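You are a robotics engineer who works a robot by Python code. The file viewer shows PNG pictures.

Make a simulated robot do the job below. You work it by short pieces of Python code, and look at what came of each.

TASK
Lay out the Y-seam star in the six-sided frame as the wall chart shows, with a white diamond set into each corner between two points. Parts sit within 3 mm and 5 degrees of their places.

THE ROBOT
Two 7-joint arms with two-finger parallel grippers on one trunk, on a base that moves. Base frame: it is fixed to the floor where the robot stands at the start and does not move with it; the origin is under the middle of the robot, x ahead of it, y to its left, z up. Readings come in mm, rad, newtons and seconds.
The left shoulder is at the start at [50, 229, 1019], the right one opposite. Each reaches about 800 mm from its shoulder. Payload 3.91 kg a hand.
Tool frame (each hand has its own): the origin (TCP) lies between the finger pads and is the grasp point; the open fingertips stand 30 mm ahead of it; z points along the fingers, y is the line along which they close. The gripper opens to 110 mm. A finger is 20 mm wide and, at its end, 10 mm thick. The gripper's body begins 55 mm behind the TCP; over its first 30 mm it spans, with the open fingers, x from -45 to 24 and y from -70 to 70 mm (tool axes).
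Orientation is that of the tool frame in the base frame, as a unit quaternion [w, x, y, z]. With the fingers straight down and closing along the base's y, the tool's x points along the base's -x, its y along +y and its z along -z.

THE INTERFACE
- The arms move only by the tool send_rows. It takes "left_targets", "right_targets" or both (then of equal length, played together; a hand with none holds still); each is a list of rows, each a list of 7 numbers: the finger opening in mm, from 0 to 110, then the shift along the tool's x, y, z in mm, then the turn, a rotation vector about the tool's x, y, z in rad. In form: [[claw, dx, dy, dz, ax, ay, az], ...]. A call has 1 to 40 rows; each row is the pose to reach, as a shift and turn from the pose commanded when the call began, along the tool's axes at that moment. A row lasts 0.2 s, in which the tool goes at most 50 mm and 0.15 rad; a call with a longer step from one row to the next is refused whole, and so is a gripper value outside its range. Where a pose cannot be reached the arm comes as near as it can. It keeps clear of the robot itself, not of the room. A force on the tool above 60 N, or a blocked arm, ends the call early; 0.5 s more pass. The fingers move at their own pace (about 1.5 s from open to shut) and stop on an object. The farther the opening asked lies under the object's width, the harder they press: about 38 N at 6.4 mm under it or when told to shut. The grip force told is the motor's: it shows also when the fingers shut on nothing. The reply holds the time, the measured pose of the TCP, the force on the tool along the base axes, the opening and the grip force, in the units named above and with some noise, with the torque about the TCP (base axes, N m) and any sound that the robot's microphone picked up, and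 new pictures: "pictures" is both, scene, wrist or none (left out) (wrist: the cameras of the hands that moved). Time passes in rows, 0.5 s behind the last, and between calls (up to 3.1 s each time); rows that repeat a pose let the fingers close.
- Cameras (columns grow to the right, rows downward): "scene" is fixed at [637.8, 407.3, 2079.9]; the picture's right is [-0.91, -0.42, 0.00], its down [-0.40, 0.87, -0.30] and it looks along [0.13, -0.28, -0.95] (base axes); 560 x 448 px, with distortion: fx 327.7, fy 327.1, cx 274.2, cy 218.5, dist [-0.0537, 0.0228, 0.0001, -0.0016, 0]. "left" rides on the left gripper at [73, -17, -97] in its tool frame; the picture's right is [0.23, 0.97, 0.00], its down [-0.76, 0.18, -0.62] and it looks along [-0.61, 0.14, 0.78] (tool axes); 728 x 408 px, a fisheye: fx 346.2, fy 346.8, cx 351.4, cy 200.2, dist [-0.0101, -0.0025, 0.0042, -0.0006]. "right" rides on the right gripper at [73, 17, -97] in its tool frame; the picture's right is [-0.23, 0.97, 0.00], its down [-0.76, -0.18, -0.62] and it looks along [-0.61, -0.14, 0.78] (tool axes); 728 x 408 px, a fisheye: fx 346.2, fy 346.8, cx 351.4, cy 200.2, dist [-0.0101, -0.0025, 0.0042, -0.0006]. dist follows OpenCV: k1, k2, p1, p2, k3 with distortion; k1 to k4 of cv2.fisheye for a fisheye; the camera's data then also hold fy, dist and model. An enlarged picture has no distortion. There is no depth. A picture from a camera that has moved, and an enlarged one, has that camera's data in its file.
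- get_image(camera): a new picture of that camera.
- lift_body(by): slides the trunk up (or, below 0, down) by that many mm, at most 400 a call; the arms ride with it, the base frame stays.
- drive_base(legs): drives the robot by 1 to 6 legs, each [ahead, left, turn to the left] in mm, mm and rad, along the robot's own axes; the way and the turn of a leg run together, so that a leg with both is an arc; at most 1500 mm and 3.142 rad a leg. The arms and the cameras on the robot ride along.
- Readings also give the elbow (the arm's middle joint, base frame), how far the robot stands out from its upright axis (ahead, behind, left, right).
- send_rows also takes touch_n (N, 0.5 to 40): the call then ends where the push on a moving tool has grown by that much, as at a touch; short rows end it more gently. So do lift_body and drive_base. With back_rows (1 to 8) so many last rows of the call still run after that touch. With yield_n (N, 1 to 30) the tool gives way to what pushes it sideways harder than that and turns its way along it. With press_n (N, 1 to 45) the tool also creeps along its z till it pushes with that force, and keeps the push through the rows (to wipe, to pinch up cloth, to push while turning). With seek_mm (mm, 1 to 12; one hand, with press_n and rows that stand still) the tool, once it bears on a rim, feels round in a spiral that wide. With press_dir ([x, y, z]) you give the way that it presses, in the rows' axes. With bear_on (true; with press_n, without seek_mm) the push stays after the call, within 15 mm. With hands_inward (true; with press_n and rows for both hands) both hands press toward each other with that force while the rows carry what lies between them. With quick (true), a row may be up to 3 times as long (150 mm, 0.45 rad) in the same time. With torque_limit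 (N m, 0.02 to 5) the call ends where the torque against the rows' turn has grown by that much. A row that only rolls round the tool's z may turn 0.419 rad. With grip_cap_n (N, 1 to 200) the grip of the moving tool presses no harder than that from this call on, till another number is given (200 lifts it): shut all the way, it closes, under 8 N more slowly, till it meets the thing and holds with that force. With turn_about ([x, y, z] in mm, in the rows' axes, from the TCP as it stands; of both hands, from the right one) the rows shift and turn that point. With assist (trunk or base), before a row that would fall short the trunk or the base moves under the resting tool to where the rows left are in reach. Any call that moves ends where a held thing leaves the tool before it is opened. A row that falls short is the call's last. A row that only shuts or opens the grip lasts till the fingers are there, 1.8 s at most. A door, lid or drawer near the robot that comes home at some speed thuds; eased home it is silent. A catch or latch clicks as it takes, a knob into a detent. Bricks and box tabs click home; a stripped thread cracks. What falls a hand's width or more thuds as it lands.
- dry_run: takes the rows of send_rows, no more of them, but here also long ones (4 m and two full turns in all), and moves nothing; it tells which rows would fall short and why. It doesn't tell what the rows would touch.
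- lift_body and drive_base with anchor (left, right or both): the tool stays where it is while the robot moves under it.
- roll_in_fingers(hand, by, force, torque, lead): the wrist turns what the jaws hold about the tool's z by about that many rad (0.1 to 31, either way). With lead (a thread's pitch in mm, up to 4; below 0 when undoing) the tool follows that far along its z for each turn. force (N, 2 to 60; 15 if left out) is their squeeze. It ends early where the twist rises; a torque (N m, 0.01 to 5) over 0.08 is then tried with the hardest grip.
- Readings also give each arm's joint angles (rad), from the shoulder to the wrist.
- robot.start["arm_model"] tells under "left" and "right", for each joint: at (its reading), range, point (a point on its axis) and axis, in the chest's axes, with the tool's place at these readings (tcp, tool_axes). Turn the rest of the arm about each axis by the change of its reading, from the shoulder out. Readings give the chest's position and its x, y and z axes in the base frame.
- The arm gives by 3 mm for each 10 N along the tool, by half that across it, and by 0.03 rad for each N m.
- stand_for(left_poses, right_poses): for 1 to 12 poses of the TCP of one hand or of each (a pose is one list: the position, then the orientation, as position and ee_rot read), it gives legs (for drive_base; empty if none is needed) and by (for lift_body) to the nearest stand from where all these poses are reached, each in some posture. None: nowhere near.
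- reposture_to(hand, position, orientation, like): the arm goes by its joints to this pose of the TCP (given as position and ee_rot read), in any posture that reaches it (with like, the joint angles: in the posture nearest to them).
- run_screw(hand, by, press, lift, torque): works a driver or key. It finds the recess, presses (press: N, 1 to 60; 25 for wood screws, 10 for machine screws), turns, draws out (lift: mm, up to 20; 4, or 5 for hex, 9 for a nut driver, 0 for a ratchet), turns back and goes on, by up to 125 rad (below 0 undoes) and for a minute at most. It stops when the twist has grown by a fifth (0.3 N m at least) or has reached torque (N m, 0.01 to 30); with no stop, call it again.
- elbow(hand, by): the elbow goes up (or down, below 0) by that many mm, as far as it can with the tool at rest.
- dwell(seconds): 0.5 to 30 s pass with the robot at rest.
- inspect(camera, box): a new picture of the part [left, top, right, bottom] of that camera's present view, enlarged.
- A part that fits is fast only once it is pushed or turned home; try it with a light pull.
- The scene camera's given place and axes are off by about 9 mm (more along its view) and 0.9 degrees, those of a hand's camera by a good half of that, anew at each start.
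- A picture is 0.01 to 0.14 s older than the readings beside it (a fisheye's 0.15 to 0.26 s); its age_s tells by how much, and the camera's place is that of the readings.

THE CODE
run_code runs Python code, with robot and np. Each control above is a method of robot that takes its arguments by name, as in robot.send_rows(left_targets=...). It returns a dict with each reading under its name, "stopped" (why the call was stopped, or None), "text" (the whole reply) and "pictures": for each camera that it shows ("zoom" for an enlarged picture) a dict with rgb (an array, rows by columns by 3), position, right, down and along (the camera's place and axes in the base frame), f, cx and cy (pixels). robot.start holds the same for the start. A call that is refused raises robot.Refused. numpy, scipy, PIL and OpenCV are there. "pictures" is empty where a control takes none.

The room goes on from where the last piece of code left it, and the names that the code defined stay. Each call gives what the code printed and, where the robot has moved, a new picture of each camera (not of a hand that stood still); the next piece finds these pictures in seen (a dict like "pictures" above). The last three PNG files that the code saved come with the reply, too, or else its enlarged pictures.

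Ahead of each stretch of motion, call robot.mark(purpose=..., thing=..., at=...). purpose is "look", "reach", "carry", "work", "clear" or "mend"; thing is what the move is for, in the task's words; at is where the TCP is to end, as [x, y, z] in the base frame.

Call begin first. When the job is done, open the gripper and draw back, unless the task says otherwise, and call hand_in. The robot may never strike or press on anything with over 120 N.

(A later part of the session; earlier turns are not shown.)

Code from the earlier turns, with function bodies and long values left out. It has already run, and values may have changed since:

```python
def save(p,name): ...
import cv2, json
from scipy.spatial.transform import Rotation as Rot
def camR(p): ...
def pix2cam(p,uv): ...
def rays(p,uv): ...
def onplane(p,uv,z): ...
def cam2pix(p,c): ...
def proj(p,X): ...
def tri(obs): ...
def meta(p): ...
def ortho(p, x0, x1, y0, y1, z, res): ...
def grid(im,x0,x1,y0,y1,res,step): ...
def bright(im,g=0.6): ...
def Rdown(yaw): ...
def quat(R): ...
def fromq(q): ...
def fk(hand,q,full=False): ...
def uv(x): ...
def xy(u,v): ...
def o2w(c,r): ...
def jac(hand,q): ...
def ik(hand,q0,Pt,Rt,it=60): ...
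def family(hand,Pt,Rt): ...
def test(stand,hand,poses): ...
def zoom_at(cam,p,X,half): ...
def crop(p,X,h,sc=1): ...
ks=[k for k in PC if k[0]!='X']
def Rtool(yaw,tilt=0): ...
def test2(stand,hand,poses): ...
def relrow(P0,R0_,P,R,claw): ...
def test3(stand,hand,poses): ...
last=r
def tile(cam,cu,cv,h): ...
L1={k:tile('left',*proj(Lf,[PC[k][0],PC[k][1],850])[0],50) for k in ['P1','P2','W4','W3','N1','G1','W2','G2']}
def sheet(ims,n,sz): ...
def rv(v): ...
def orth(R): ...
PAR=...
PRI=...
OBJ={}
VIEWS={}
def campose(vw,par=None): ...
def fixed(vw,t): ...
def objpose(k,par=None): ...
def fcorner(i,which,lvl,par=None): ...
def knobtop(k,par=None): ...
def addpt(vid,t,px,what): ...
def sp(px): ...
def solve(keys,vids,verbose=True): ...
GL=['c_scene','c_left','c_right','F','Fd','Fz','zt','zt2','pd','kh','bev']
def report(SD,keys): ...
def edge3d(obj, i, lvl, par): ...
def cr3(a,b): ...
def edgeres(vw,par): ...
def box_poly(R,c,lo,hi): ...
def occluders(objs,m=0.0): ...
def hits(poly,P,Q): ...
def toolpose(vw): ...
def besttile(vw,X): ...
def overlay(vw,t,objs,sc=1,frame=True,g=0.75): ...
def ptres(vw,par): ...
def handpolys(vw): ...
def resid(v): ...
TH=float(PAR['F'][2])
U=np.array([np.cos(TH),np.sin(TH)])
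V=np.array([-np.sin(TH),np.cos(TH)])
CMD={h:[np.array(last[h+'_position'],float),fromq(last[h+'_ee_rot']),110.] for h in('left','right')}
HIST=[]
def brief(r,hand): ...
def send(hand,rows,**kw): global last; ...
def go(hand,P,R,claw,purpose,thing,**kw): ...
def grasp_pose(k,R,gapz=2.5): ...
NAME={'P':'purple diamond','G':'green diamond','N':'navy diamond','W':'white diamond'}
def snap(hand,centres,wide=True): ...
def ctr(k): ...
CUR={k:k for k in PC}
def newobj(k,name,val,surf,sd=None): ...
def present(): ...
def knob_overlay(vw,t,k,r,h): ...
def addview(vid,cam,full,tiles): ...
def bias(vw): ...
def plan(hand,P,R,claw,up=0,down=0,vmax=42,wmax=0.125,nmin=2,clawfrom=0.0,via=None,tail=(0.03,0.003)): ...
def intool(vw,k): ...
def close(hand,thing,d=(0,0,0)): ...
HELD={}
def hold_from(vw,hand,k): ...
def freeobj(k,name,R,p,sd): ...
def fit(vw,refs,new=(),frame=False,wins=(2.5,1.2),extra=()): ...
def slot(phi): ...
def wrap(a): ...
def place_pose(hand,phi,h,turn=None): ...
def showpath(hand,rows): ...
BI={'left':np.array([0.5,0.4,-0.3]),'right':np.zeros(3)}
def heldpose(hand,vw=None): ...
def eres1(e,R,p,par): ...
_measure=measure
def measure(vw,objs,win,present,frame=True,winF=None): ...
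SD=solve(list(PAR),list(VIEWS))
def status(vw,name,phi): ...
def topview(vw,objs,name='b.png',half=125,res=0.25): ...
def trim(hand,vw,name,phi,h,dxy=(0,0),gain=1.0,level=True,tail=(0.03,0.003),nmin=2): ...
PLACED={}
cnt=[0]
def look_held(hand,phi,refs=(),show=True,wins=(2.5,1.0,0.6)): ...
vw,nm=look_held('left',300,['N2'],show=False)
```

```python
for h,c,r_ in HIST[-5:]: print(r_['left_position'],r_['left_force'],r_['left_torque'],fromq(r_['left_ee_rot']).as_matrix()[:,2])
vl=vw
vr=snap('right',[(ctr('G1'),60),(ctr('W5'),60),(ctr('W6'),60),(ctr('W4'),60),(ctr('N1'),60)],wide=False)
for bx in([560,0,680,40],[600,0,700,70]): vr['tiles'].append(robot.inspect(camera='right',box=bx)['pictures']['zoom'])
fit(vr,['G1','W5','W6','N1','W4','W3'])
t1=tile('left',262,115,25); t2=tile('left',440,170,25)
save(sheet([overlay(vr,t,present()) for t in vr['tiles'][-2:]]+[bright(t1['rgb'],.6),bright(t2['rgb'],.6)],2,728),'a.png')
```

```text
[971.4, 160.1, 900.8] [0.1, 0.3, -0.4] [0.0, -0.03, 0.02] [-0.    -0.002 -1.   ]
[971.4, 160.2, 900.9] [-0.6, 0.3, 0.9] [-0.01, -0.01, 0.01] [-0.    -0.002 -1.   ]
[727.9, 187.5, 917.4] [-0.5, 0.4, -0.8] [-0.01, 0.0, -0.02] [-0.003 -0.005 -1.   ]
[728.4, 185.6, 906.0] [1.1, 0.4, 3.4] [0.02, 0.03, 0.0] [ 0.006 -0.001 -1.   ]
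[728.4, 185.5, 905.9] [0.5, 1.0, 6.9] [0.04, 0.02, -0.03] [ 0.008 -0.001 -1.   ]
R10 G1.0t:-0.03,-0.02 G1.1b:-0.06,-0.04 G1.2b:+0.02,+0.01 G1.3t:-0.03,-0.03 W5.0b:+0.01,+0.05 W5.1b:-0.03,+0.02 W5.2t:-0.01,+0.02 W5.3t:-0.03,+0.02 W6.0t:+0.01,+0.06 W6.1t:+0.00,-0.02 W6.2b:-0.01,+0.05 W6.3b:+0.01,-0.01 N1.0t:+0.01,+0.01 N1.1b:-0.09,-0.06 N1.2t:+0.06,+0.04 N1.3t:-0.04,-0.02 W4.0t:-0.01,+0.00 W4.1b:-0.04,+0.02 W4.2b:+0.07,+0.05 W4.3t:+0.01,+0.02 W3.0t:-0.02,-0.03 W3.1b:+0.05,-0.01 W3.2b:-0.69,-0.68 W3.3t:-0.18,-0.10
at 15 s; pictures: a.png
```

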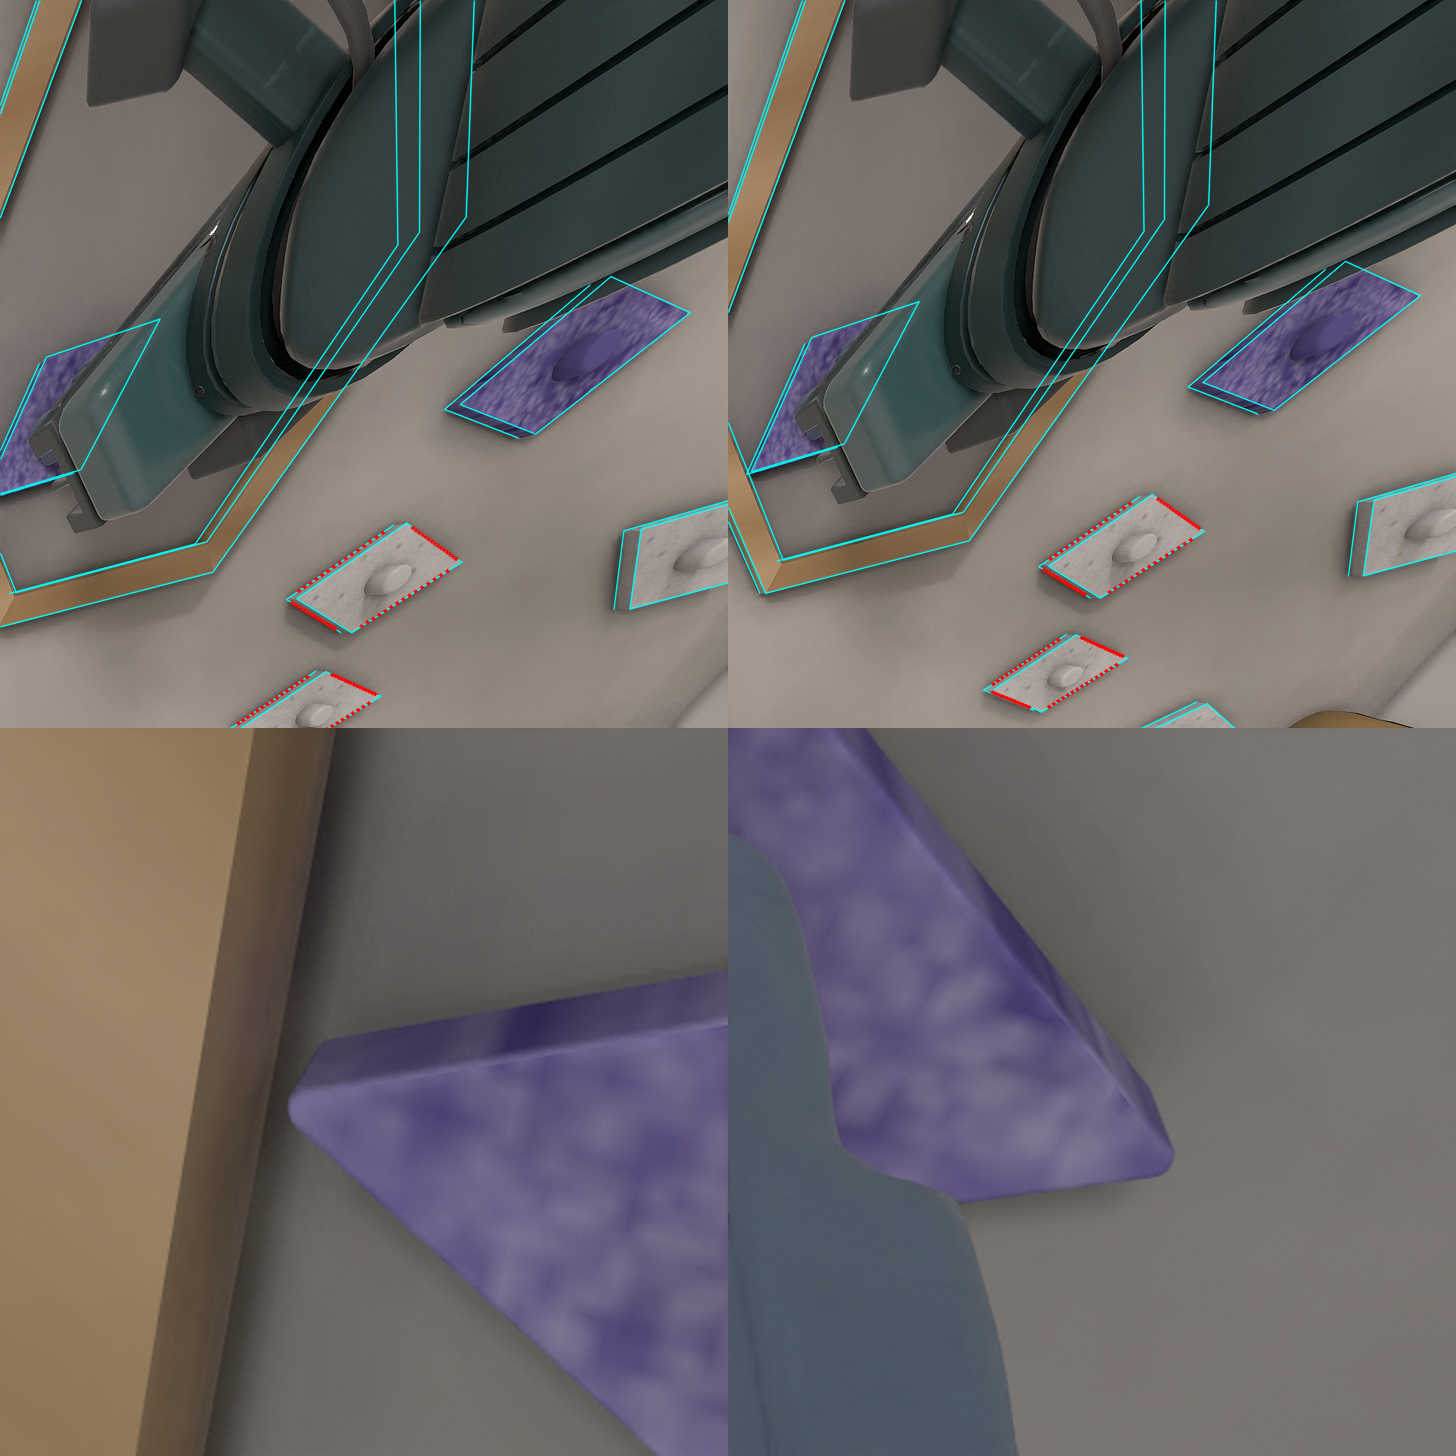

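```python
PAR['fo']=np.array([2.26]); PRI['fo']=(np.array([2.26]),np.array([.3])); GL.append('fo')
def zfloor(par=None):
    par=par or PAR; return par['zt'][0]+par['Fz'][0]+par['fo'][0]
def objpose(k,par=None):
    par=par or PAR; v=par[k]; s=OBJ[k]
    if s=='free': return rv([v[4],v[5],0])@rv([0,0,v[2]]),np.array([v[0],v[1],v[3]])
    return rv([0,0,v[2]]),np.array([v[0],v[1],zfloor(par) if s=='floor' else par[s][0]])
_pp=place_pose; _trim=trim
def place_pose(hand,phi,h,turn=None): return _pp(hand,phi,h+PAR['fo'][0],turn)
def trim(hand,vw,name,phi,h,**kw): return _trim(hand,vw,name,phi,h+PAR['fo'][0],**kw)
def status(vw,name,phi):
    s=slot(phi); v=PAR[name]; R,p=objpose(name)
    print(name,'off slot uv',uv(v[:2]-s[:2]).round(2),'yaw',np.degrees(wrap(v[2]-s[2])).round(2),'height',(p[2]-zfloor()).round(2),'tilt',np.degrees(R[:2,2]).round(2),'in tool',intool(vw,name).round(2),'bias',bias(vw)[0].round(2),bias(vw)[1].as_rotvec())
def resid(v,full=False):
    vw=VIEWS[v]; R,p=campose(vw); E=[(e,eres1(e,R,p,PAR)) for e in vw['obs']]; c={}
    for e,_ in E: c[e['obj']]=c.get(e['obj'],'')+'%d%s'%(e['i'],'bt'[e['lvl']])
    print(v,c,'median res %.3f'%np.median([np.abs(x) for _,x in E]),'| large:',' '.join('%s.%d%s:%+.2f,%+.2f'%(e['obj'],e['i'],'bt'[e['lvl']],*x) for e,x in E if full or np.abs(x).max()>.15))
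def brief(r,hand):
    print('t',r['time'],'stop',r['stopped'],'pos',r[hand+'_position'],'err',(np.array(r[hand+'_position'])-CMD[hand][0]).round(1),(fromq(r[hand+'_ee_rot'])*CMD[hand][1].inv()).as_rotvec().round(3),'F',r[hand+'_force'],r.get(hand+'_mean force'),'T',r[hand+'_torque'],'gap',r[hand+'_finger_gap'],r[hand+'_grasp_force'])
    print('   q',r[hand+'_joint angles'],'elbow uv',uv(r[hand+'_elbow']).round(),r[hand+'_elbow'][2],'chest',r.get('chest position'),{k:v for k,v in r.items() if k not in robot.start and 'mean force' not in k and 'allow' not in k})
def layout():
    for k,phi in PLACED.items():
        s=slot(phi); v=PAR[CUR[k]]; print('  ',k,phi,'off uv',uv(v[:2]-s[:2]).round(2),'yaw',np.degrees(wrap(v[2]-s[2])).round(2))
def release(hand,phi,up=0.0,claw=26,refs=()):
    k=HELD[hand][0]; P,Q,_=CMD[hand]; robot.mark(purpose='clear',thing=NAME[k[0]],at=[float(a) for a in P+[0,0,up]])
    send(hand,[relrow(P,Q,P+[0,0,up],Q,claw)])
    vw=snap(hand,[(ctr(CUR[k]),55)]); vw['tiles']+=[tile(hand,c,40,60) for c in(110,620)]+[tile(hand,c,150,60) for c in(90,640)]
    PRI['v_'+vw['id']]=(np.zeros(6),np.array([.002]*3+[1.5]*3))
    newobj(k,k+'p',PAR[CUR[k]][:3],'floor',[1,1,.03]); PLACED[k]=phi; del HELD[hand]
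    for win in(2.5,1,.6):
        measure(vw,list(refs),win,present(),frame=True); solve(['v_'+vw['id']],[vw['id']],verbose=False)
    for win in(1,.5):
        measure(vw,[k+'p'],win,present(),frame=False); solve([k+'p'],[vw['id']],verbose=False)
    resid(vw['id']); status(vw,k+'p',phi); topview(vw,[CUR[j] for j in PLACED],res=0.33)
    return vw
vw=release('left',300,up=2.0,refs=['N2'])
```

```text
t 15.2 stop None pos [728.4, 186.1, 905.2] err [-1.4  0.4 -1.1] [0.002 0.004 0.005] F [0.6, 0.1, 0.3] None T [0.03, 0.04, 0.01] gap 25.8 0.0
   q [2.224, 0.581, -2.037, 2.073, -1.114, 1.276, -1.22] elbow uv [546. 663.] 1175.6 chest [347.7, 180.0, 1019.0] {}
L11 {'N2': '1b2b', 'Fi': '0b1b2b3b4b', 'Fo': '1t2t3t4t', 'P1p': '0b1b2t3t'} median res 0.019 | large: 
P1p off slot uv [ 0.61 -0.4 ] yaw 0.22 height 0.0 tilt [0. 0.] in tool [-0.58 -0.72 31.24] bias [ 0.98  0.17 -0.04] [-0.003 -0.007 -0.002]
at 15 s; pictures: scene, left, b.png
```

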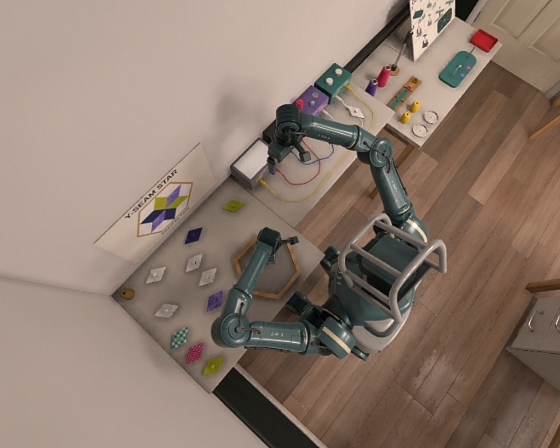

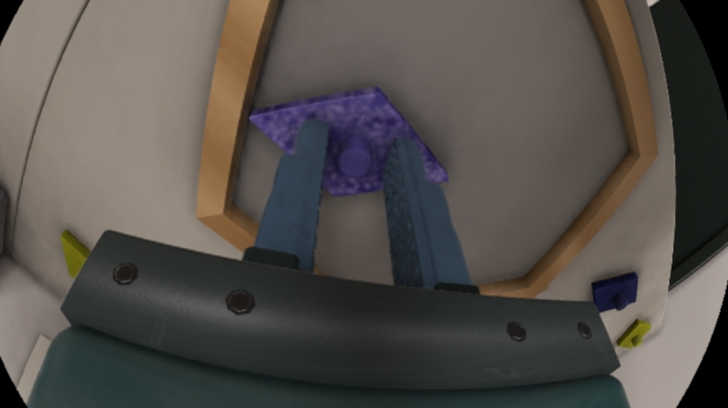

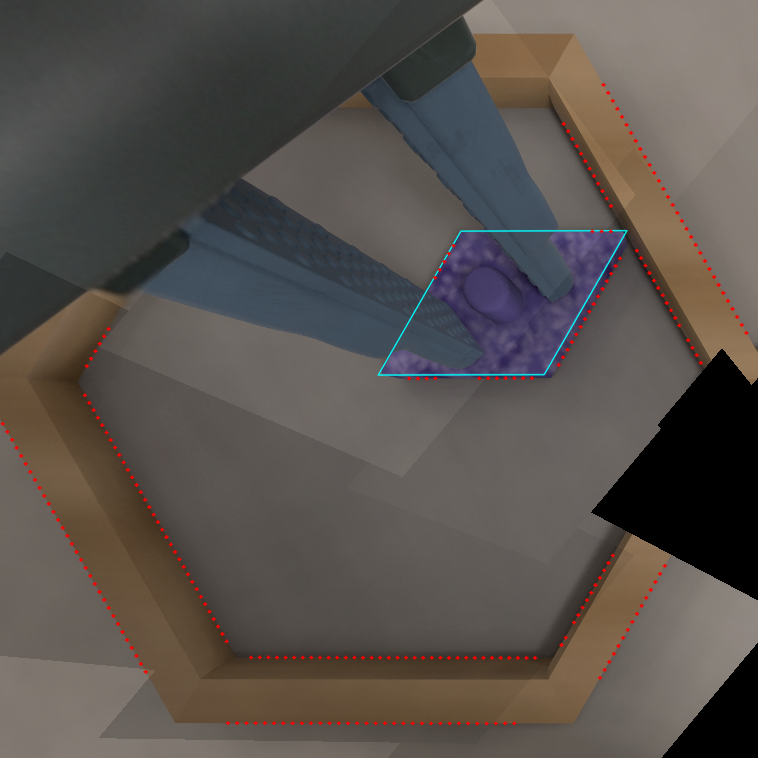

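```python
def visible(vw,cands):
    R,p=campose(vw); out=[]
    for k in cands:
        c=(ctr(k)-p)@R; px=cam2pix(vw['full'],c)[0]
        if np.linalg.norm(c)<420 and 40<px[0]<690 and 0<px[1]<275: out.append(k)
    return out
def look_pick(hand,k,wins=(2.5,1.2,.7)):
    name=CUR[k]; vw=snap(hand,[(ctr(name),55)],wide=True)
    PRI['v_'+vw['id']]=(np.zeros(6),np.array([.002]*3+[1.2]*3))
    refs=visible(vw,[n for j,n in CUR.items() if j[0]!='X' and j not in PLACED and OBJ[n]!='free'])
    for win in wins:
        measure(vw,refs,win,present(),frame=not PLACED); solve(['v_'+vw['id']],[vw['id']],verbose=False)
    resid(vw['id']); print('plate top centre in tool',intool(vw,name),'bias',bias(vw)[0])
    save(overlay(vw,vw['tiles'][0],[name],frame=False),'a.png'); return vw
def reach(hand,k,yaw,tilt=0,claw=32,up=55,down=45,gapz=2.7,**kw):
    Rg=Rtool(TH+np.radians(yaw),np.radians(tilt)); Pg=grasp_pose(CUR[k],Rg,gapz)+BI[hand]
    showpath(hand,plan(hand,Pg,Rg,claw,up=up,down=down,**kw))
    go(hand,Pg,Rg,claw,'reach',NAME[k[0]],up=up,down=down,clawfrom=0.25,**kw)
    return look_pick(hand,k)
BI['left']=np.array([0.7,0.1,-0.2])
vw=reach('left','G1',0)
```

```text
[(644, 390, 917), (658, 387, 943), (698, 378, 951), (738, 369, 952), (779, 360, 950), (819, 351, 945), (859, 342, 935), (878, 338, 913), (878, 338, 903), (878, 338, 902), (878, 338, 901)]
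t 17.5 stop None pos [937.6, 67.7, 901.0] err [-1.1 -0.2 -0.4] [-0.    -0.002 -0.004] F [0.2, 0.3, 0.0] None T [0.0, 0.0, -0.02] gap 31.4 0.1
   q [1.84, 0.059, -1.923, 0.785, -1.147, 1.531, -2.487] elbow uv [628. 507.] 1089.8 chest [347.7, 180.1, 1018.7] {}
L12 {'N1': '0t1b2b3t', 'G1': '1b2t3t'} median res 0.015 | large: 
plate top centre in tool [ 0.291  0.469 34.29 ] bias [ 0.579  0.633 -1.79 ]
at 18 s; pictures: scene, left, a.png
```

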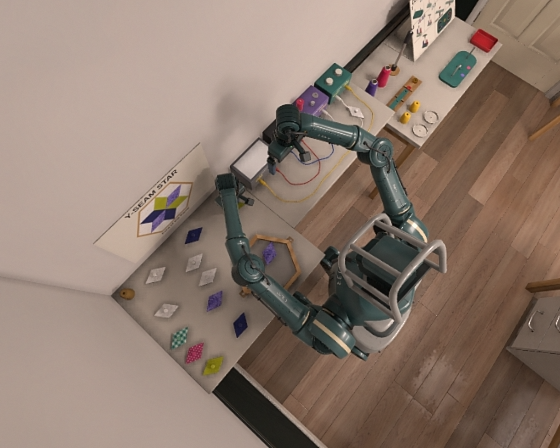

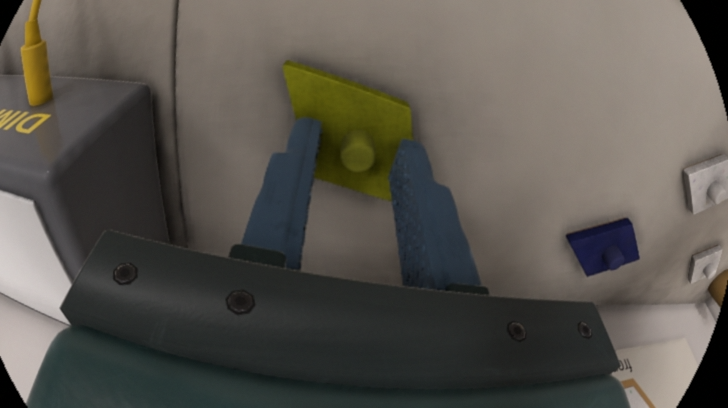

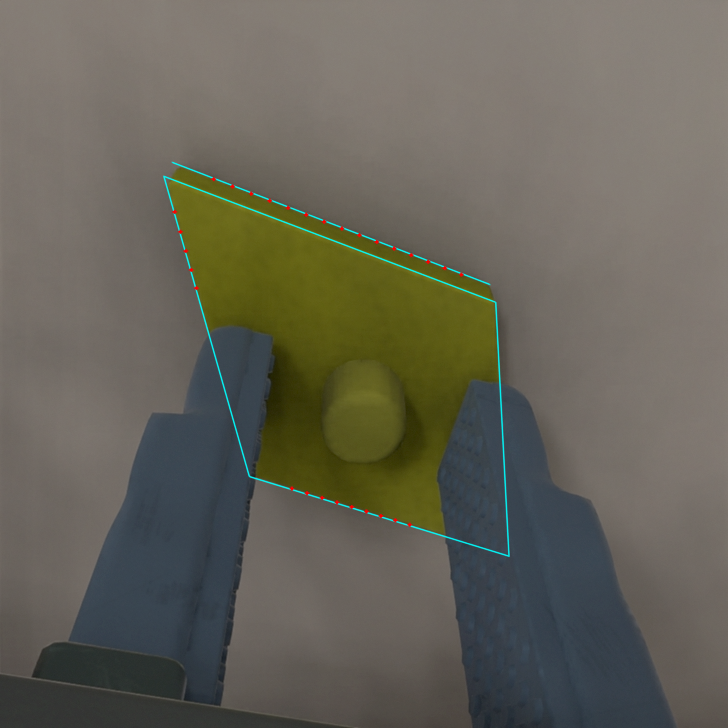

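```python
def grip(hand,k,d=(0,0,0)):
    r=close(hand,NAME[k[0]],d)
    assert 10<r[hand+'_finger_gap']<15 and r[hand+'_grasp_force']>8,'grip?'
    name=CUR[k]; vw=snap(hand,[(ctr(name),55)])
    refs=visible(vw,[n for j,n in CUR.items() if j[0]!='X' and j!=k and j not in PLACED and OBJ[n]!='free'])
    freeobj(k,k+'g',*objpose(name),[2,2,.05,.3,.004,.004])
    fit(vw,refs,[k+'g'],wins=(2.5,1.2,.7)); print('moved',PAR[k+'g'][:3]-PAR[name][:3],'in tool',intool(vw,k+'g'),'bias',bias(vw)[0],bias(vw)[1].as_rotvec())
    assert sum(e['obj']==k+'g' for e in vw['obs'])>=2,'edges?'
    hold_from(vw,hand,k); return vw
def carry(hand,phi,h=13,refs=(),turn=None,up=55,down=40,**kw):
    k=HELD[hand][0]; Pp,Rp=place_pose(hand,phi,h,turn); kw=dict(up=up,down=down,tail=(0.04,0.006,0.001),**kw)
    showpath(hand,plan(hand,Pp+BI[hand],Rp,0,**kw))
    go(hand,Pp+BI[hand],Rp,0,'carry',NAME[k[0]],**kw)
    return look_held(hand,phi,refs)
vw=grip('left','G1',(0,0,0.5))
vw,nm=carry('left',240)
```

```text
t 19.5 stop None pos [937.6, 68.0, 900.5] err [-1.1  0.1 -0.4] [-0.002 -0.002 -0.002] F [0.8, -0.7, 0.3] None T [-0.02, 0.02, -0.01] gap 12.3 18.8
   q [1.838, 0.059, -1.923, 0.789, -1.148, 1.529, -2.485] elbow uv [631. 508.] 1096.4 chest [347.7, 180.1, 1018.7] {}
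L13 {'N1': '0t1b2b3t', 'G1g': '0t1b2t'} median res 0.019 | large: 
moved [-0.152 -0.187  0.001] in tool [ 0.21  -0.061 32.804] bias [ 0.633  0.324 -0.923] [-0.001  0.     0.002]
turn 7.6
[(878, 338, 911), (864, 341, 937), (825, 348, 949), (784, 356, 953), (743, 363, 955), (703, 371, 956), (662, 378, 955), (621, 386, 950), (597, 390, 933), (596, 390, 923), (596, 390, 921), (596, 390, 921), (596, 390, 921)]
t 22.4 stop None pos [683.3, 199.6, 920.7] err [-1.  -0.2  0. ] [-0.006  0.002 -0.002] F [0.0, -0.2, 0.0] None T [-0.01, -0.04, 0.0] gap 12.3 20.0
   q [2.236, 0.651, -1.922, 2.229, -1.101, 1.326, -1.6] elbow uv [530. 680.] 1175.7 chest [347.7, 180.0, 1018.8] {}
L14 {'Fi': '0b1b2b3t4b', 'Fo': '0t1t2t3t4t', 'G1h3': '0t1b2t'} median res 0.027 | large: 
G1h3 off slot uv [0.34 0.56] yaw -0.29 height 13.96 tilt [0.25 0.26] in tool [ 0.22 -0.06 32.7 ] bias [ 0.04 -0.47 -1.05] [ 0.003 -0.004  0.004]
at 22 s; pictures: scene, left, b.png
```

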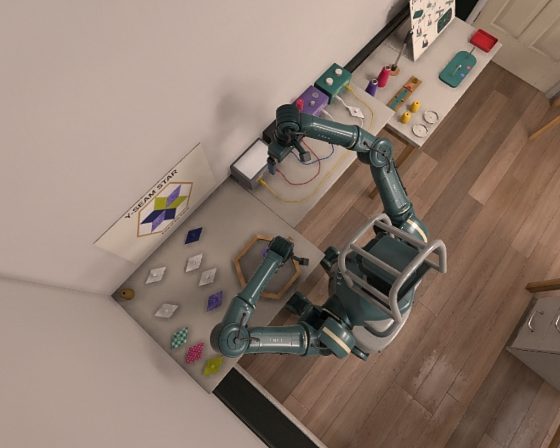

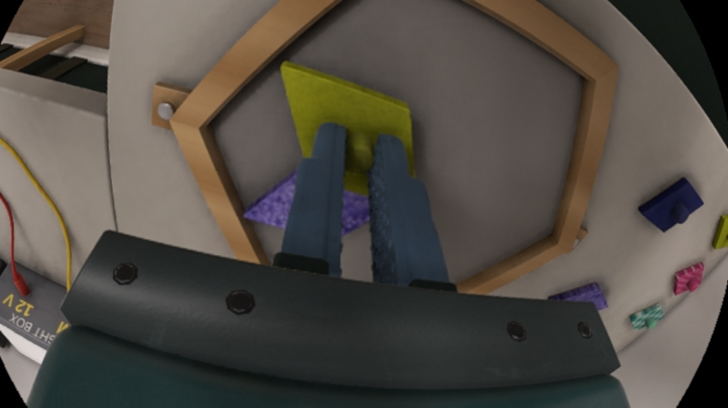

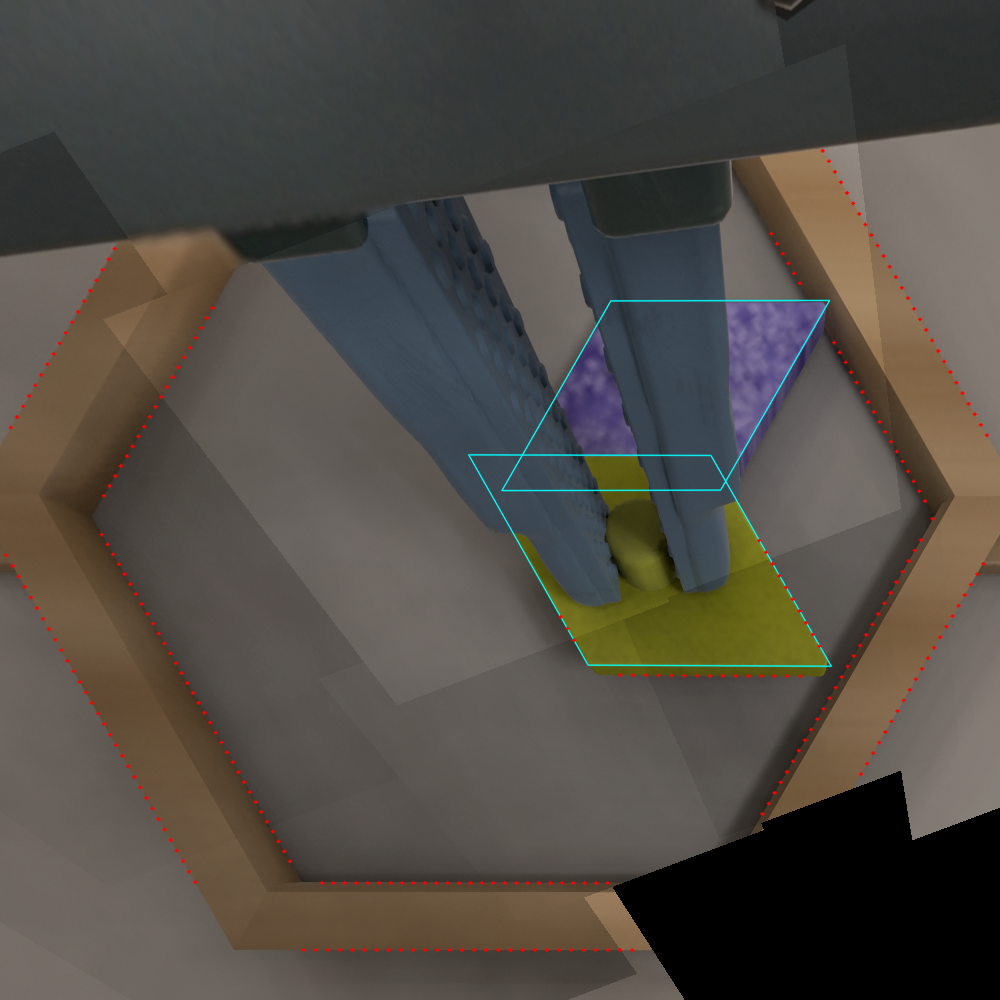

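```python
r=trim('left',vw,nm,240,2.5,level=False)
vw,nm=look_held('left',240)
```

```text
shift [ -0.49  -0.43 -11.46] turn [0.    0.    0.005]
t 23.4 stop None pos [683.5, 200.2, 909.2] err [-0.3  0.9 -0. ] [-0.004  0.002 -0.001] F [0.4, 0.0, 0.0] None T [-0.03, 0.01, 0.02] gap 12.3 19.9
   q [2.215, 0.646, -1.939, 2.241, -1.134, 1.304, -1.576] elbow uv [534. 676.] 1168.0 chest [347.7, 180.1, 1018.8] {}
L15 {'Fi': '0b1b2b3t4b', 'Fo': '0t1t2t3t4t', 'G1h4': '0t1b2t'} median res 0.020 | large: 
G1h4 off slot uv [-0.41 -0.25] yaw 0.17 height 2.58 tilt [0.26 0.23] in tool [ 0.24 -0.07 32.63] bias [ 0.48 -0.33 -1.06] [ 0.003 -0.004  0.001]
at 23 s; pictures: scene, left, b.png
```

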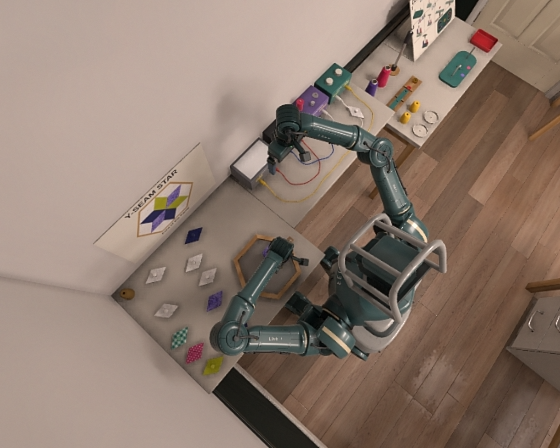

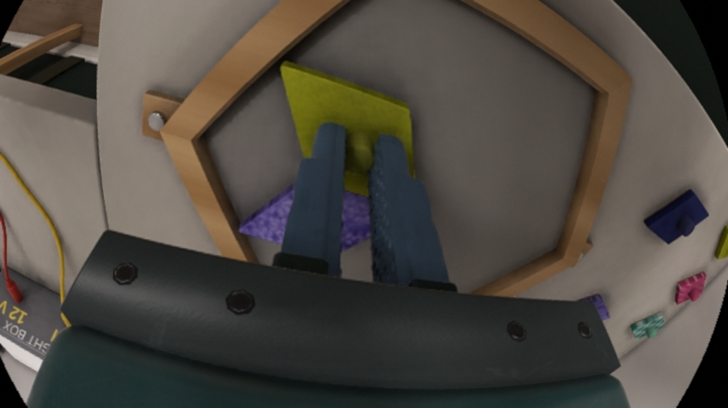

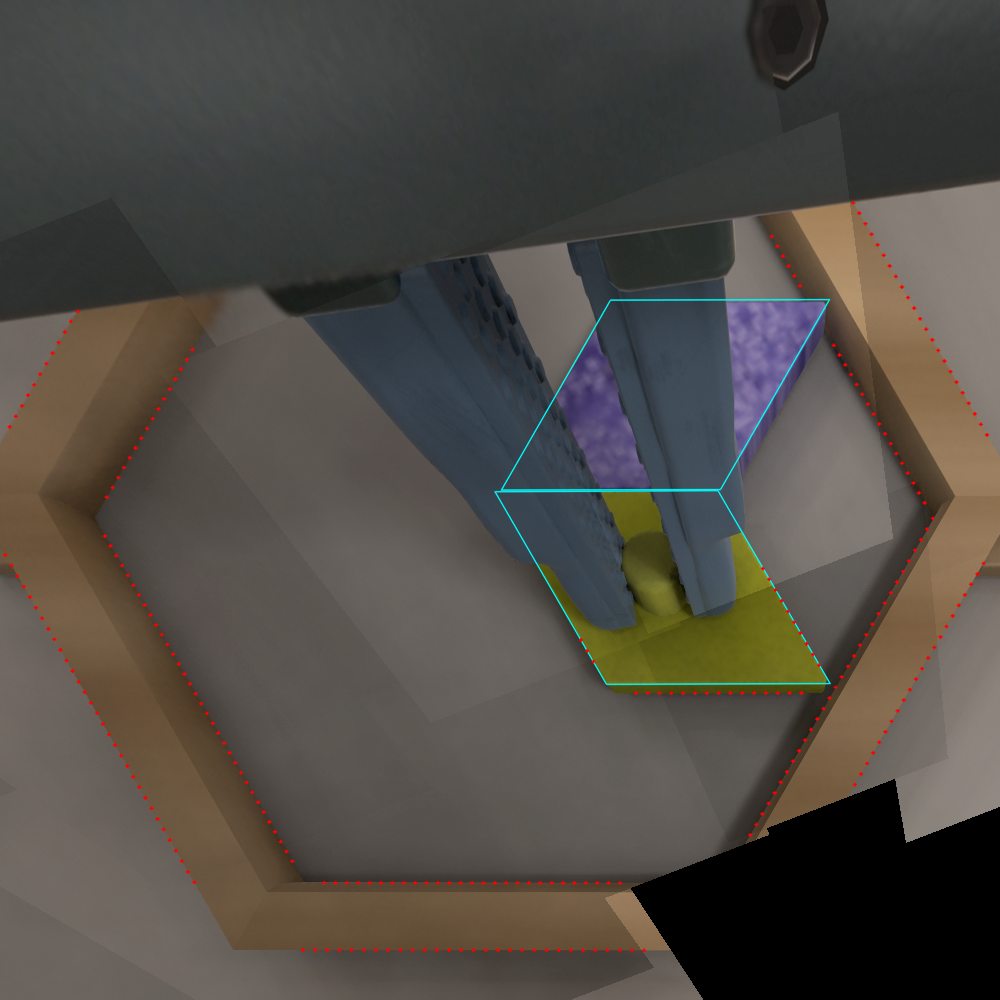

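```python
def setdown(hand,vw,nm,phi,dxy=(0,0),h=0.15,gain=0.8):
    trim(hand,vw,nm,phi,h,gain=gain,level=False,dxy=dxy,tail=(0.03,))
    vw,nm=look_held(hand,phi,show=False)
    s=slot(phi); v=PAR[nm]
    if np.linalg.norm(v[:2]-s[:2]-dxy)<0.7 and abs(wrap(v[2]-s[2]))<0.012 and v[3]-zfloor()<0.8 and last[hand+'_force'][2]<6:
        return release(hand,phi),None
    topview(vw,[nm]+[CUR[j] for j in PLACED]); print('NOT RELEASED'); return vw,nm
vw,nm=setdown('left',vw,nm,240)
```

```text
shift [ 0.38  0.09 -2.43] turn [ 0.     0.    -0.002]
t 24.4 stop None pos [683.2, 198.9, 906.2] err [-0.9 -0.5 -0.6] [-0.006  0.002  0.002] F [0.2, 0.0, 1.4] None T [-0.01, -0.07, -0.01] gap 12.3 19.8
   q [2.21, 0.644, -1.943, 2.243, -1.141, 1.299, -1.573] elbow uv [537. 676.] 1167.6 chest [347.7, 180.1, 1018.8] {}
L16 {'Fi': '0b1b2b3t4b', 'Fo': '0t1t2t3t4t', 'G1h5': '0t1b2t'} median res 0.021 | large: 
G1h5 off slot uv [-0.3 -0.3] yaw 0.22 height 1.0 tilt [0.24 0.29] in tool [ 0.25 -0.07 32.59] bias [ 0.78 -0.19 -1.86] [ 0.004 -0.004 -0.003]
NOT RELEASED
at 24 s; pictures: scene, b.png
```

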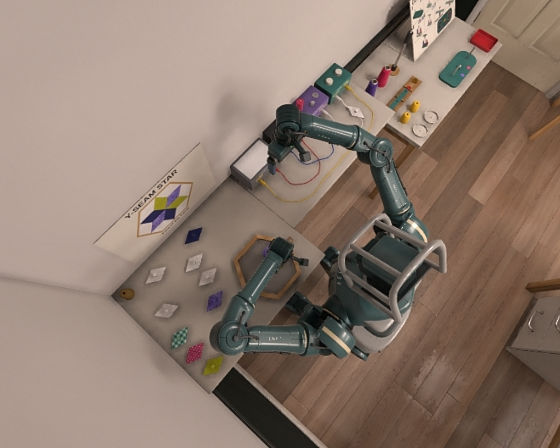

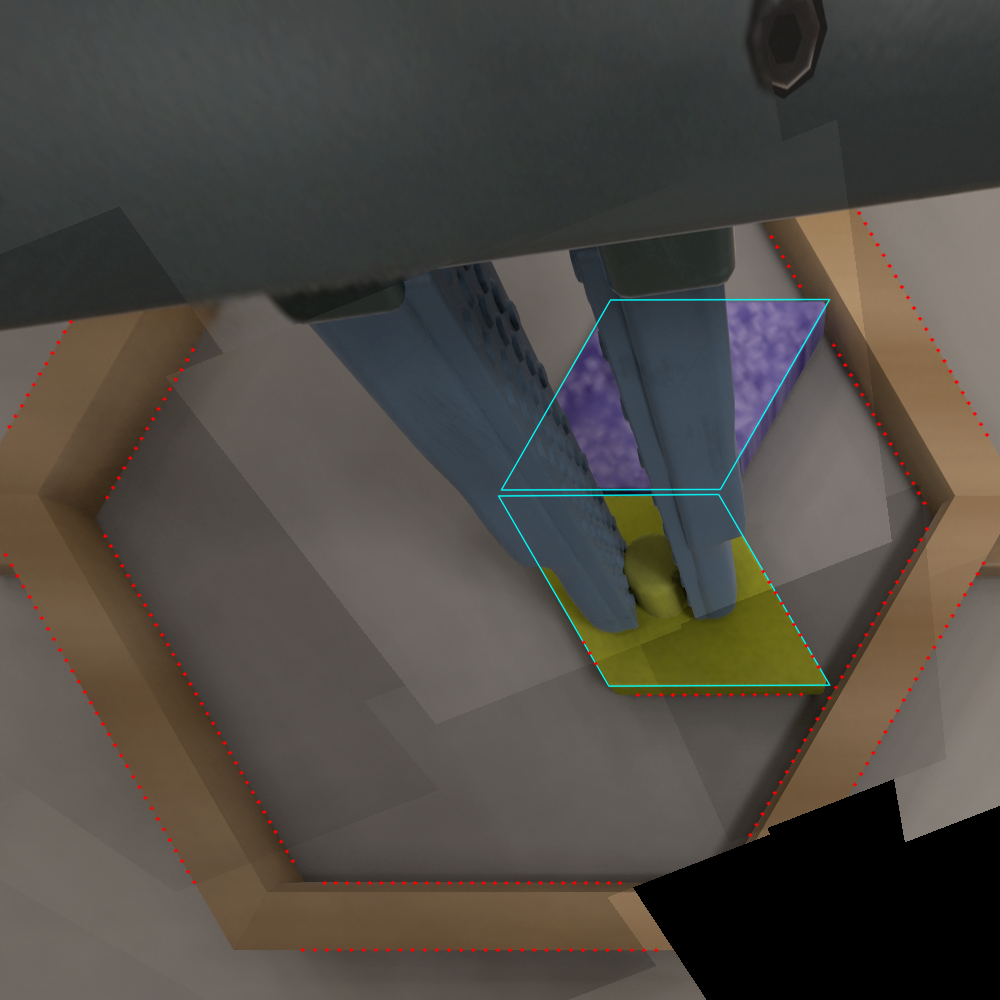

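```python
vw=release('left',240)
def ba(show=('F','Fd','Fz','zt','fo','pd','c_left')):
    SD=solve([k for k in PAR if k[0]!='X'],list(VIEWS),verbose=False); report(SD,show); layout()
measure(vw,['P1p'],0.8,present(),frame=False); resid(vw['id']); ba()
```

```text
t 24.9 stop None pos [683.1, 198.9, 906.1] err [-1.  -0.5 -0.7] [-0.004  0.002  0.002] F [-0.5, 0.3, -0.2] [0.44, -0.14, -0.42] T [-0.02, -0.01, 0.02] gap 26.5 0.0
   q [2.21, 0.644, -1.943, 2.243, -1.143, 1.3, -1.573] elbow uv [537. 676.] 1167.6 chest [347.7, 180.1, 1018.8] {}
L17 {'Fi': '0b1b2b3t4b', 'Fo': '0t1t2t3t4t', 'G1p': '1b2t3t'} median res 0.019 | large: 
G1p off slot uv [-0.28 -0.3 ] yaw 0.07 height 0.0 tilt [0. 0.] in tool [ 0.2 -0.1 32.8] bias [ 0.85 -0.15 -1.08] [ 0.003 -0.003 -0.003]
L17 {'Fi': '0b1b2b3t4b', 'Fo': '0t1t2t3t4t', 'G1p': '1b2t3t', 'P1p': '3t'} median res 0.021 | large: 
F [718.163 232.111  -0.297] +- [0.239 0.217 0.001]
Fd [ 95.898 112.133] +- [0.084 0.097]
Fz [ 3.988 13.044] +- [0.132 0.131]
zt [861.522] +- [0.226]
fo [2.228] +- [0.19]
pd [23.301  7.211] +- [0.029 0.193]
c_left [-0.002 -0.003 -0.004 -2.616  0.388  5.125] +- [0.001 0.001 0.001 0.123 0.177 0.309]
   P1 300 off uv [ 0.6  -0.42] yaw 0.24
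   G1 240 off uv [-0.3 -0.3] yaw 0.07
at 25 s; pictures: scene, left, b.png
```

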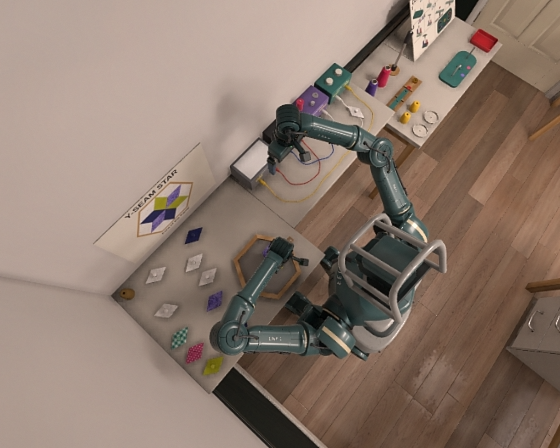

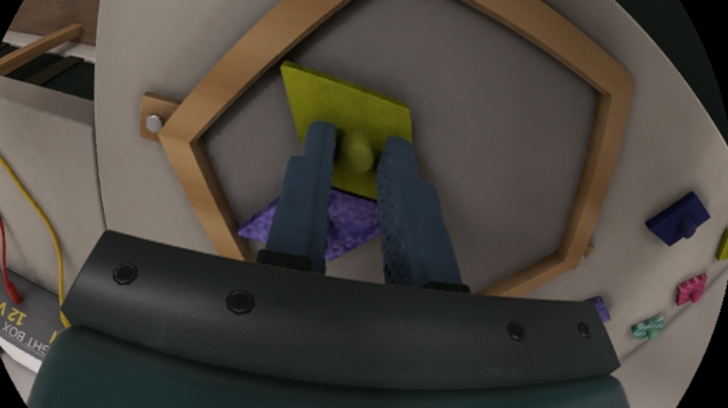

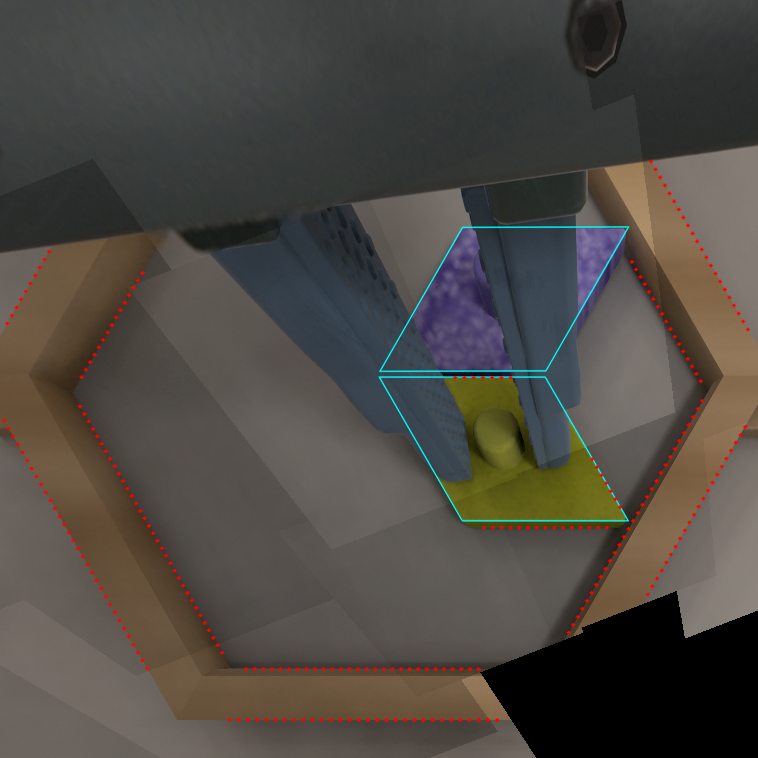

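```python
print('table corner',uv(onplane(fixed(VIEWS['L1'],L1['G2']),[sp((1882,650))],859.3)[0]),'junction',uv(onplane(fixed(VIEWS['L1'],L1['G2']),[sp((1587,968))],859.3)[0]),uv(onplane(fixed(VIEWS['L1'],L1['W2']),[sp((1267,896))],859.3)[0]),
 'back',uv(onplane(fixed(VIEWS['L1'],L1['N1']),[sp((240,819))],859.3)[0]))
for h,c,r_ in HIST: print(uv(r_['left_elbow']).round(),r_['left_elbow'][2],r_['stands out'],uv(r_['robot x, y, heading']).round(),r_['robot x, y, heading'][2])
A=np.array(last['chest axes']); print('shoulder',uv(np.array(last['chest position'])+A.T@[50,229,0]))
def drychain(hand,seq):
    P0,Q0,_=CMD[hand]; rows=[relrow(P0,Q0,P,R,30) for P,R in seq]
    print(robot.dry_run(**{hand+'_targets':rows})['text'])
def chain(hand,jobs):
    seq=[(CMD[hand][0]+[0,0,45],CMD[hand][1])]
    for k,yaw,tilt,phi,*turn in jobs:
        Rg=Rtool(TH+np.radians(yaw),np.radians(tilt)); Pg=grasp_pose(CUR[k],Rg); s=slot(phi); d=wrap(s[2]-PAR[CUR[k]][2])
        if turn: d=turn[0]+wrap(d-turn[0])
        Rz=Rot.from_rotvec([0,0,d]); Pp=np.r_[s[:2],zfloor()]+Rz.apply(Pg-objpose(CUR[k])[1]); print(k,'place yaw',round(yaw+np.degrees(d)),'rows',len(seq)+1,'-',len(seq)+6)
        for P,R in((Pg,Rg),(Pp,Rz*Rg)): seq+=[(P+[0,0,45],R),(P,R),(P+[0,0,45],R)]
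    drychain(hand,seq)
chain('left',[('N2',10,0,180),('P2',10,0,120),('N1',12,12,60),('G2',85,0,0)])
```

```text
table corner [481.088 890.095] junction [676.504 889.625] [888.964 889.975] back [983.17  547.433]
[567. 658.] 1137.1 [570.0, 295.0, 455.0, 341.0] [278. 274.] -0.281
[603. 607.] 1110.6 [626.0, 295.0, 404.0, 341.0] [278. 274.] -0.281
[618. 579.] 1099.7 [652.0, 295.0, 372.0, 341.0] [278. 274.] -0.281
[618. 578.] 1099.8 [652.0, 295.0, 372.0, 341.0] [278. 274.] -0.281
[538. 665.] 1179.1 [536.0, 295.0, 455.0, 342.0] [278. 274.] -0.281
[544. 662.] 1177.5 [536.0, 295.0, 453.0, 342.0] [278. 274.] -0.281
[544. 662.] 1177.5 [536.0, 295.0, 453.0, 342.0] [278. 274.] -0.281
[546. 663.] 1175.6 [536.0, 295.0, 453.0, 341.0] [278. 274.] -0.281
[628. 507.] 1089.8 [646.0, 295.0, 301.0, 341.0] [278. 274.] -0.281
[631. 508.] 1096.4 [646.0, 295.0, 302.0, 341.0] [278. 274.] -0.281
[530. 680.] 1175.7 [536.0, 295.0, 468.0, 341.0] [278. 274.] -0.281
[534. 676.] 1168.0 [536.0, 295.0, 467.0, 341.0] [278. 274.] -0.281
[537. 676.] 1167.6 [536.0, 295.0, 467.0, 341.0] [278. 274.] -0.281
[537. 676.] 1167.6 [536.0, 295.0, 467.0, 341.0] [278. 274.] -0.281
shoulder [327.121 503.173]
N2 place yaw 73 rows 2 - 7
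P2 place yaw 34 rows 8 - 13
N1 place yaw -16 rows 14 - 19
G2 place yaw 2 rows 20 - 25
every row is in reach
at 25 s; pictures: scene
```

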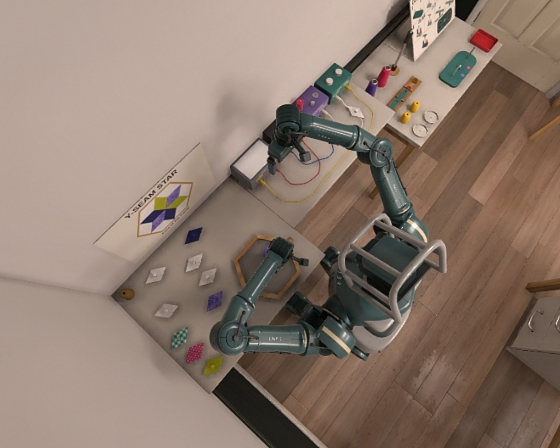

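```python
BI['left']=np.array([0.65,0.0,-0.7])
vw=reach('left','N2',10)
print(last['stands out'])
```

```text
[(596, 390, 917), (594, 403, 942), (588, 441, 951), (582, 480, 952), (576, 519, 951), (569, 558, 948), (563, 596, 943), (557, 634, 933), (554, 652, 912), (554, 652, 902), (554, 652, 901), (554, 652, 901)]
t 27.5 stop None pos [719.2, 463.5, 900.5] err [-0.5  0.7 -0.2] [ 0.002 -0.002 -0.003] F [-0.1, 0.0, -0.2] None T [0.01, -0.02, 0.0] gap 32.4 0.1
   q [2.3, 1.691, -1.97, 2.323, -1.405, 1.861, -2.311] elbow uv [315. 812.] 1003.2 chest [347.7, 180.1, 1019.0] {}
L18 {'N2': '0b1b2t3t', 'G2': '0t1b2b3t'} median res 0.036 | large: 
plate top centre in tool [-0.248 -0.004 33.311] bias [ 0.917 -0.082 -1.31 ]
[536.0, 295.0, 603.0, 341.0]
at 28 s; pictures: scene, left, a.png
```

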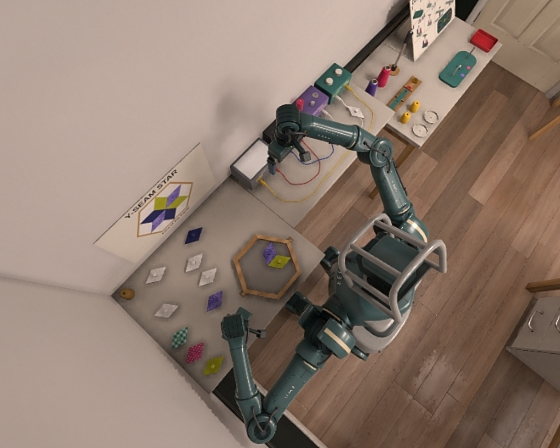

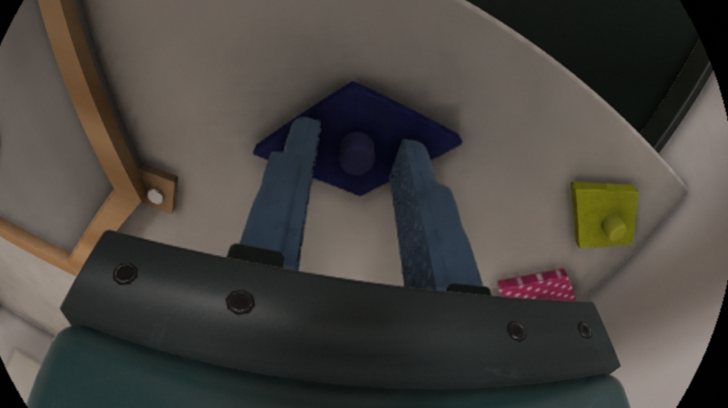

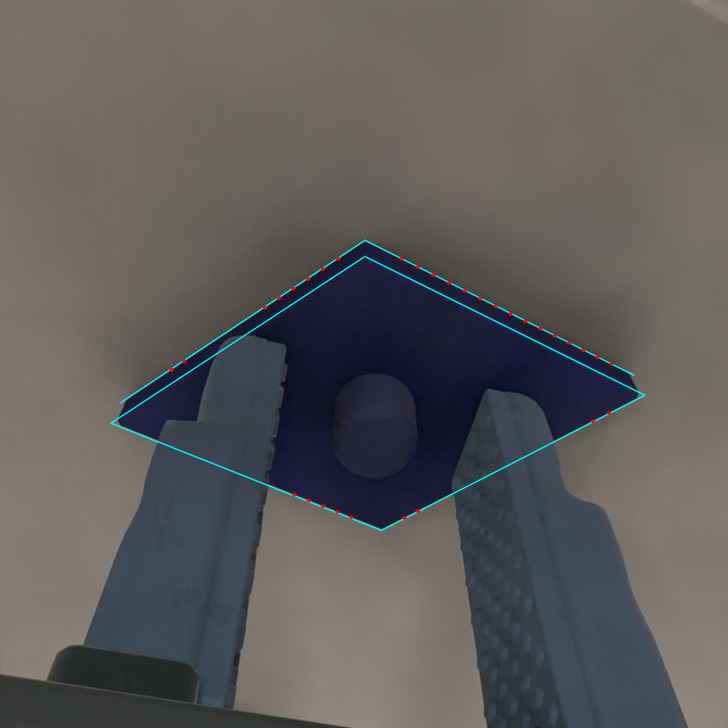

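```python
vw=grip('left','N2')
vw,nm=carry('left',180)
```

```text
t 28.9 stop None pos [719.2, 463.5, 900.4] err [-0.5  0.7 -0.3] [ 0.002 -0.002 -0.003] F [0.4, 1.0, -0.3] [-0.02, -0.03, 0.06] T [0.0, 0.02, -0.01] gap 12.6 19.0
   q [2.3, 1.693, -1.97, 2.323, -1.405, 1.861, -2.311] elbow uv [315. 812.] 1003.2 chest [347.7, 180.1, 1019.0] {}
L19 {'G2': '0t1b2b3t', 'N2g': '0b1b2t3t'} median res 0.015 | large: 
moved [-0.097  1.202 -0.003] in tool [ 0.345 -0.037 32.636] bias [ 0.435 -1.216 -0.576] [0.001 0.001 0.004]
turn 63.2
[(554, 652, 911), (555, 641, 937), (557, 617, 947), (559, 593, 951), (561, 569, 953), (563, 545, 955), (565, 521, 955), (567, 497, 955), (569, 473, 953), (571, 449, 948), (572, 432, 932), (573, 432, 922), (573, 432, 920), (573, 432, 920), (573, 432, 920)]
t 32.0 stop None pos [672.6, 245.6, 920.5] err [-0.8 -0.8  0.6] [ 0.001  0.003 -0.001] F [-0.3, 0.4, -0.2] None T [0.01, -0.02, 0.03] gap 12.5 19.0
   q [2.347, 0.798, -2.019, 2.358, -1.093, 1.323, -0.501] elbow uv [493. 715.] 1175.4 chest [347.7, 180.1, 1019.6] {}
L20 {'Fi': '0b2b4b5b', 'Fo': '2t3t4t5t', 'N2h6': '0b1b2t3t'} median res 0.008 | large: 
N2h6 off slot uv [ 0.27 -0.52] yaw -0.09 height 13.89 tilt [0.12 0.12] in tool [ 0.25 -0.04 32.62] bias [ 0.59  0.59 -1.58] [ 0.002 -0.     0.002]
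at 32 s; pictures: scene, left, b.png
```

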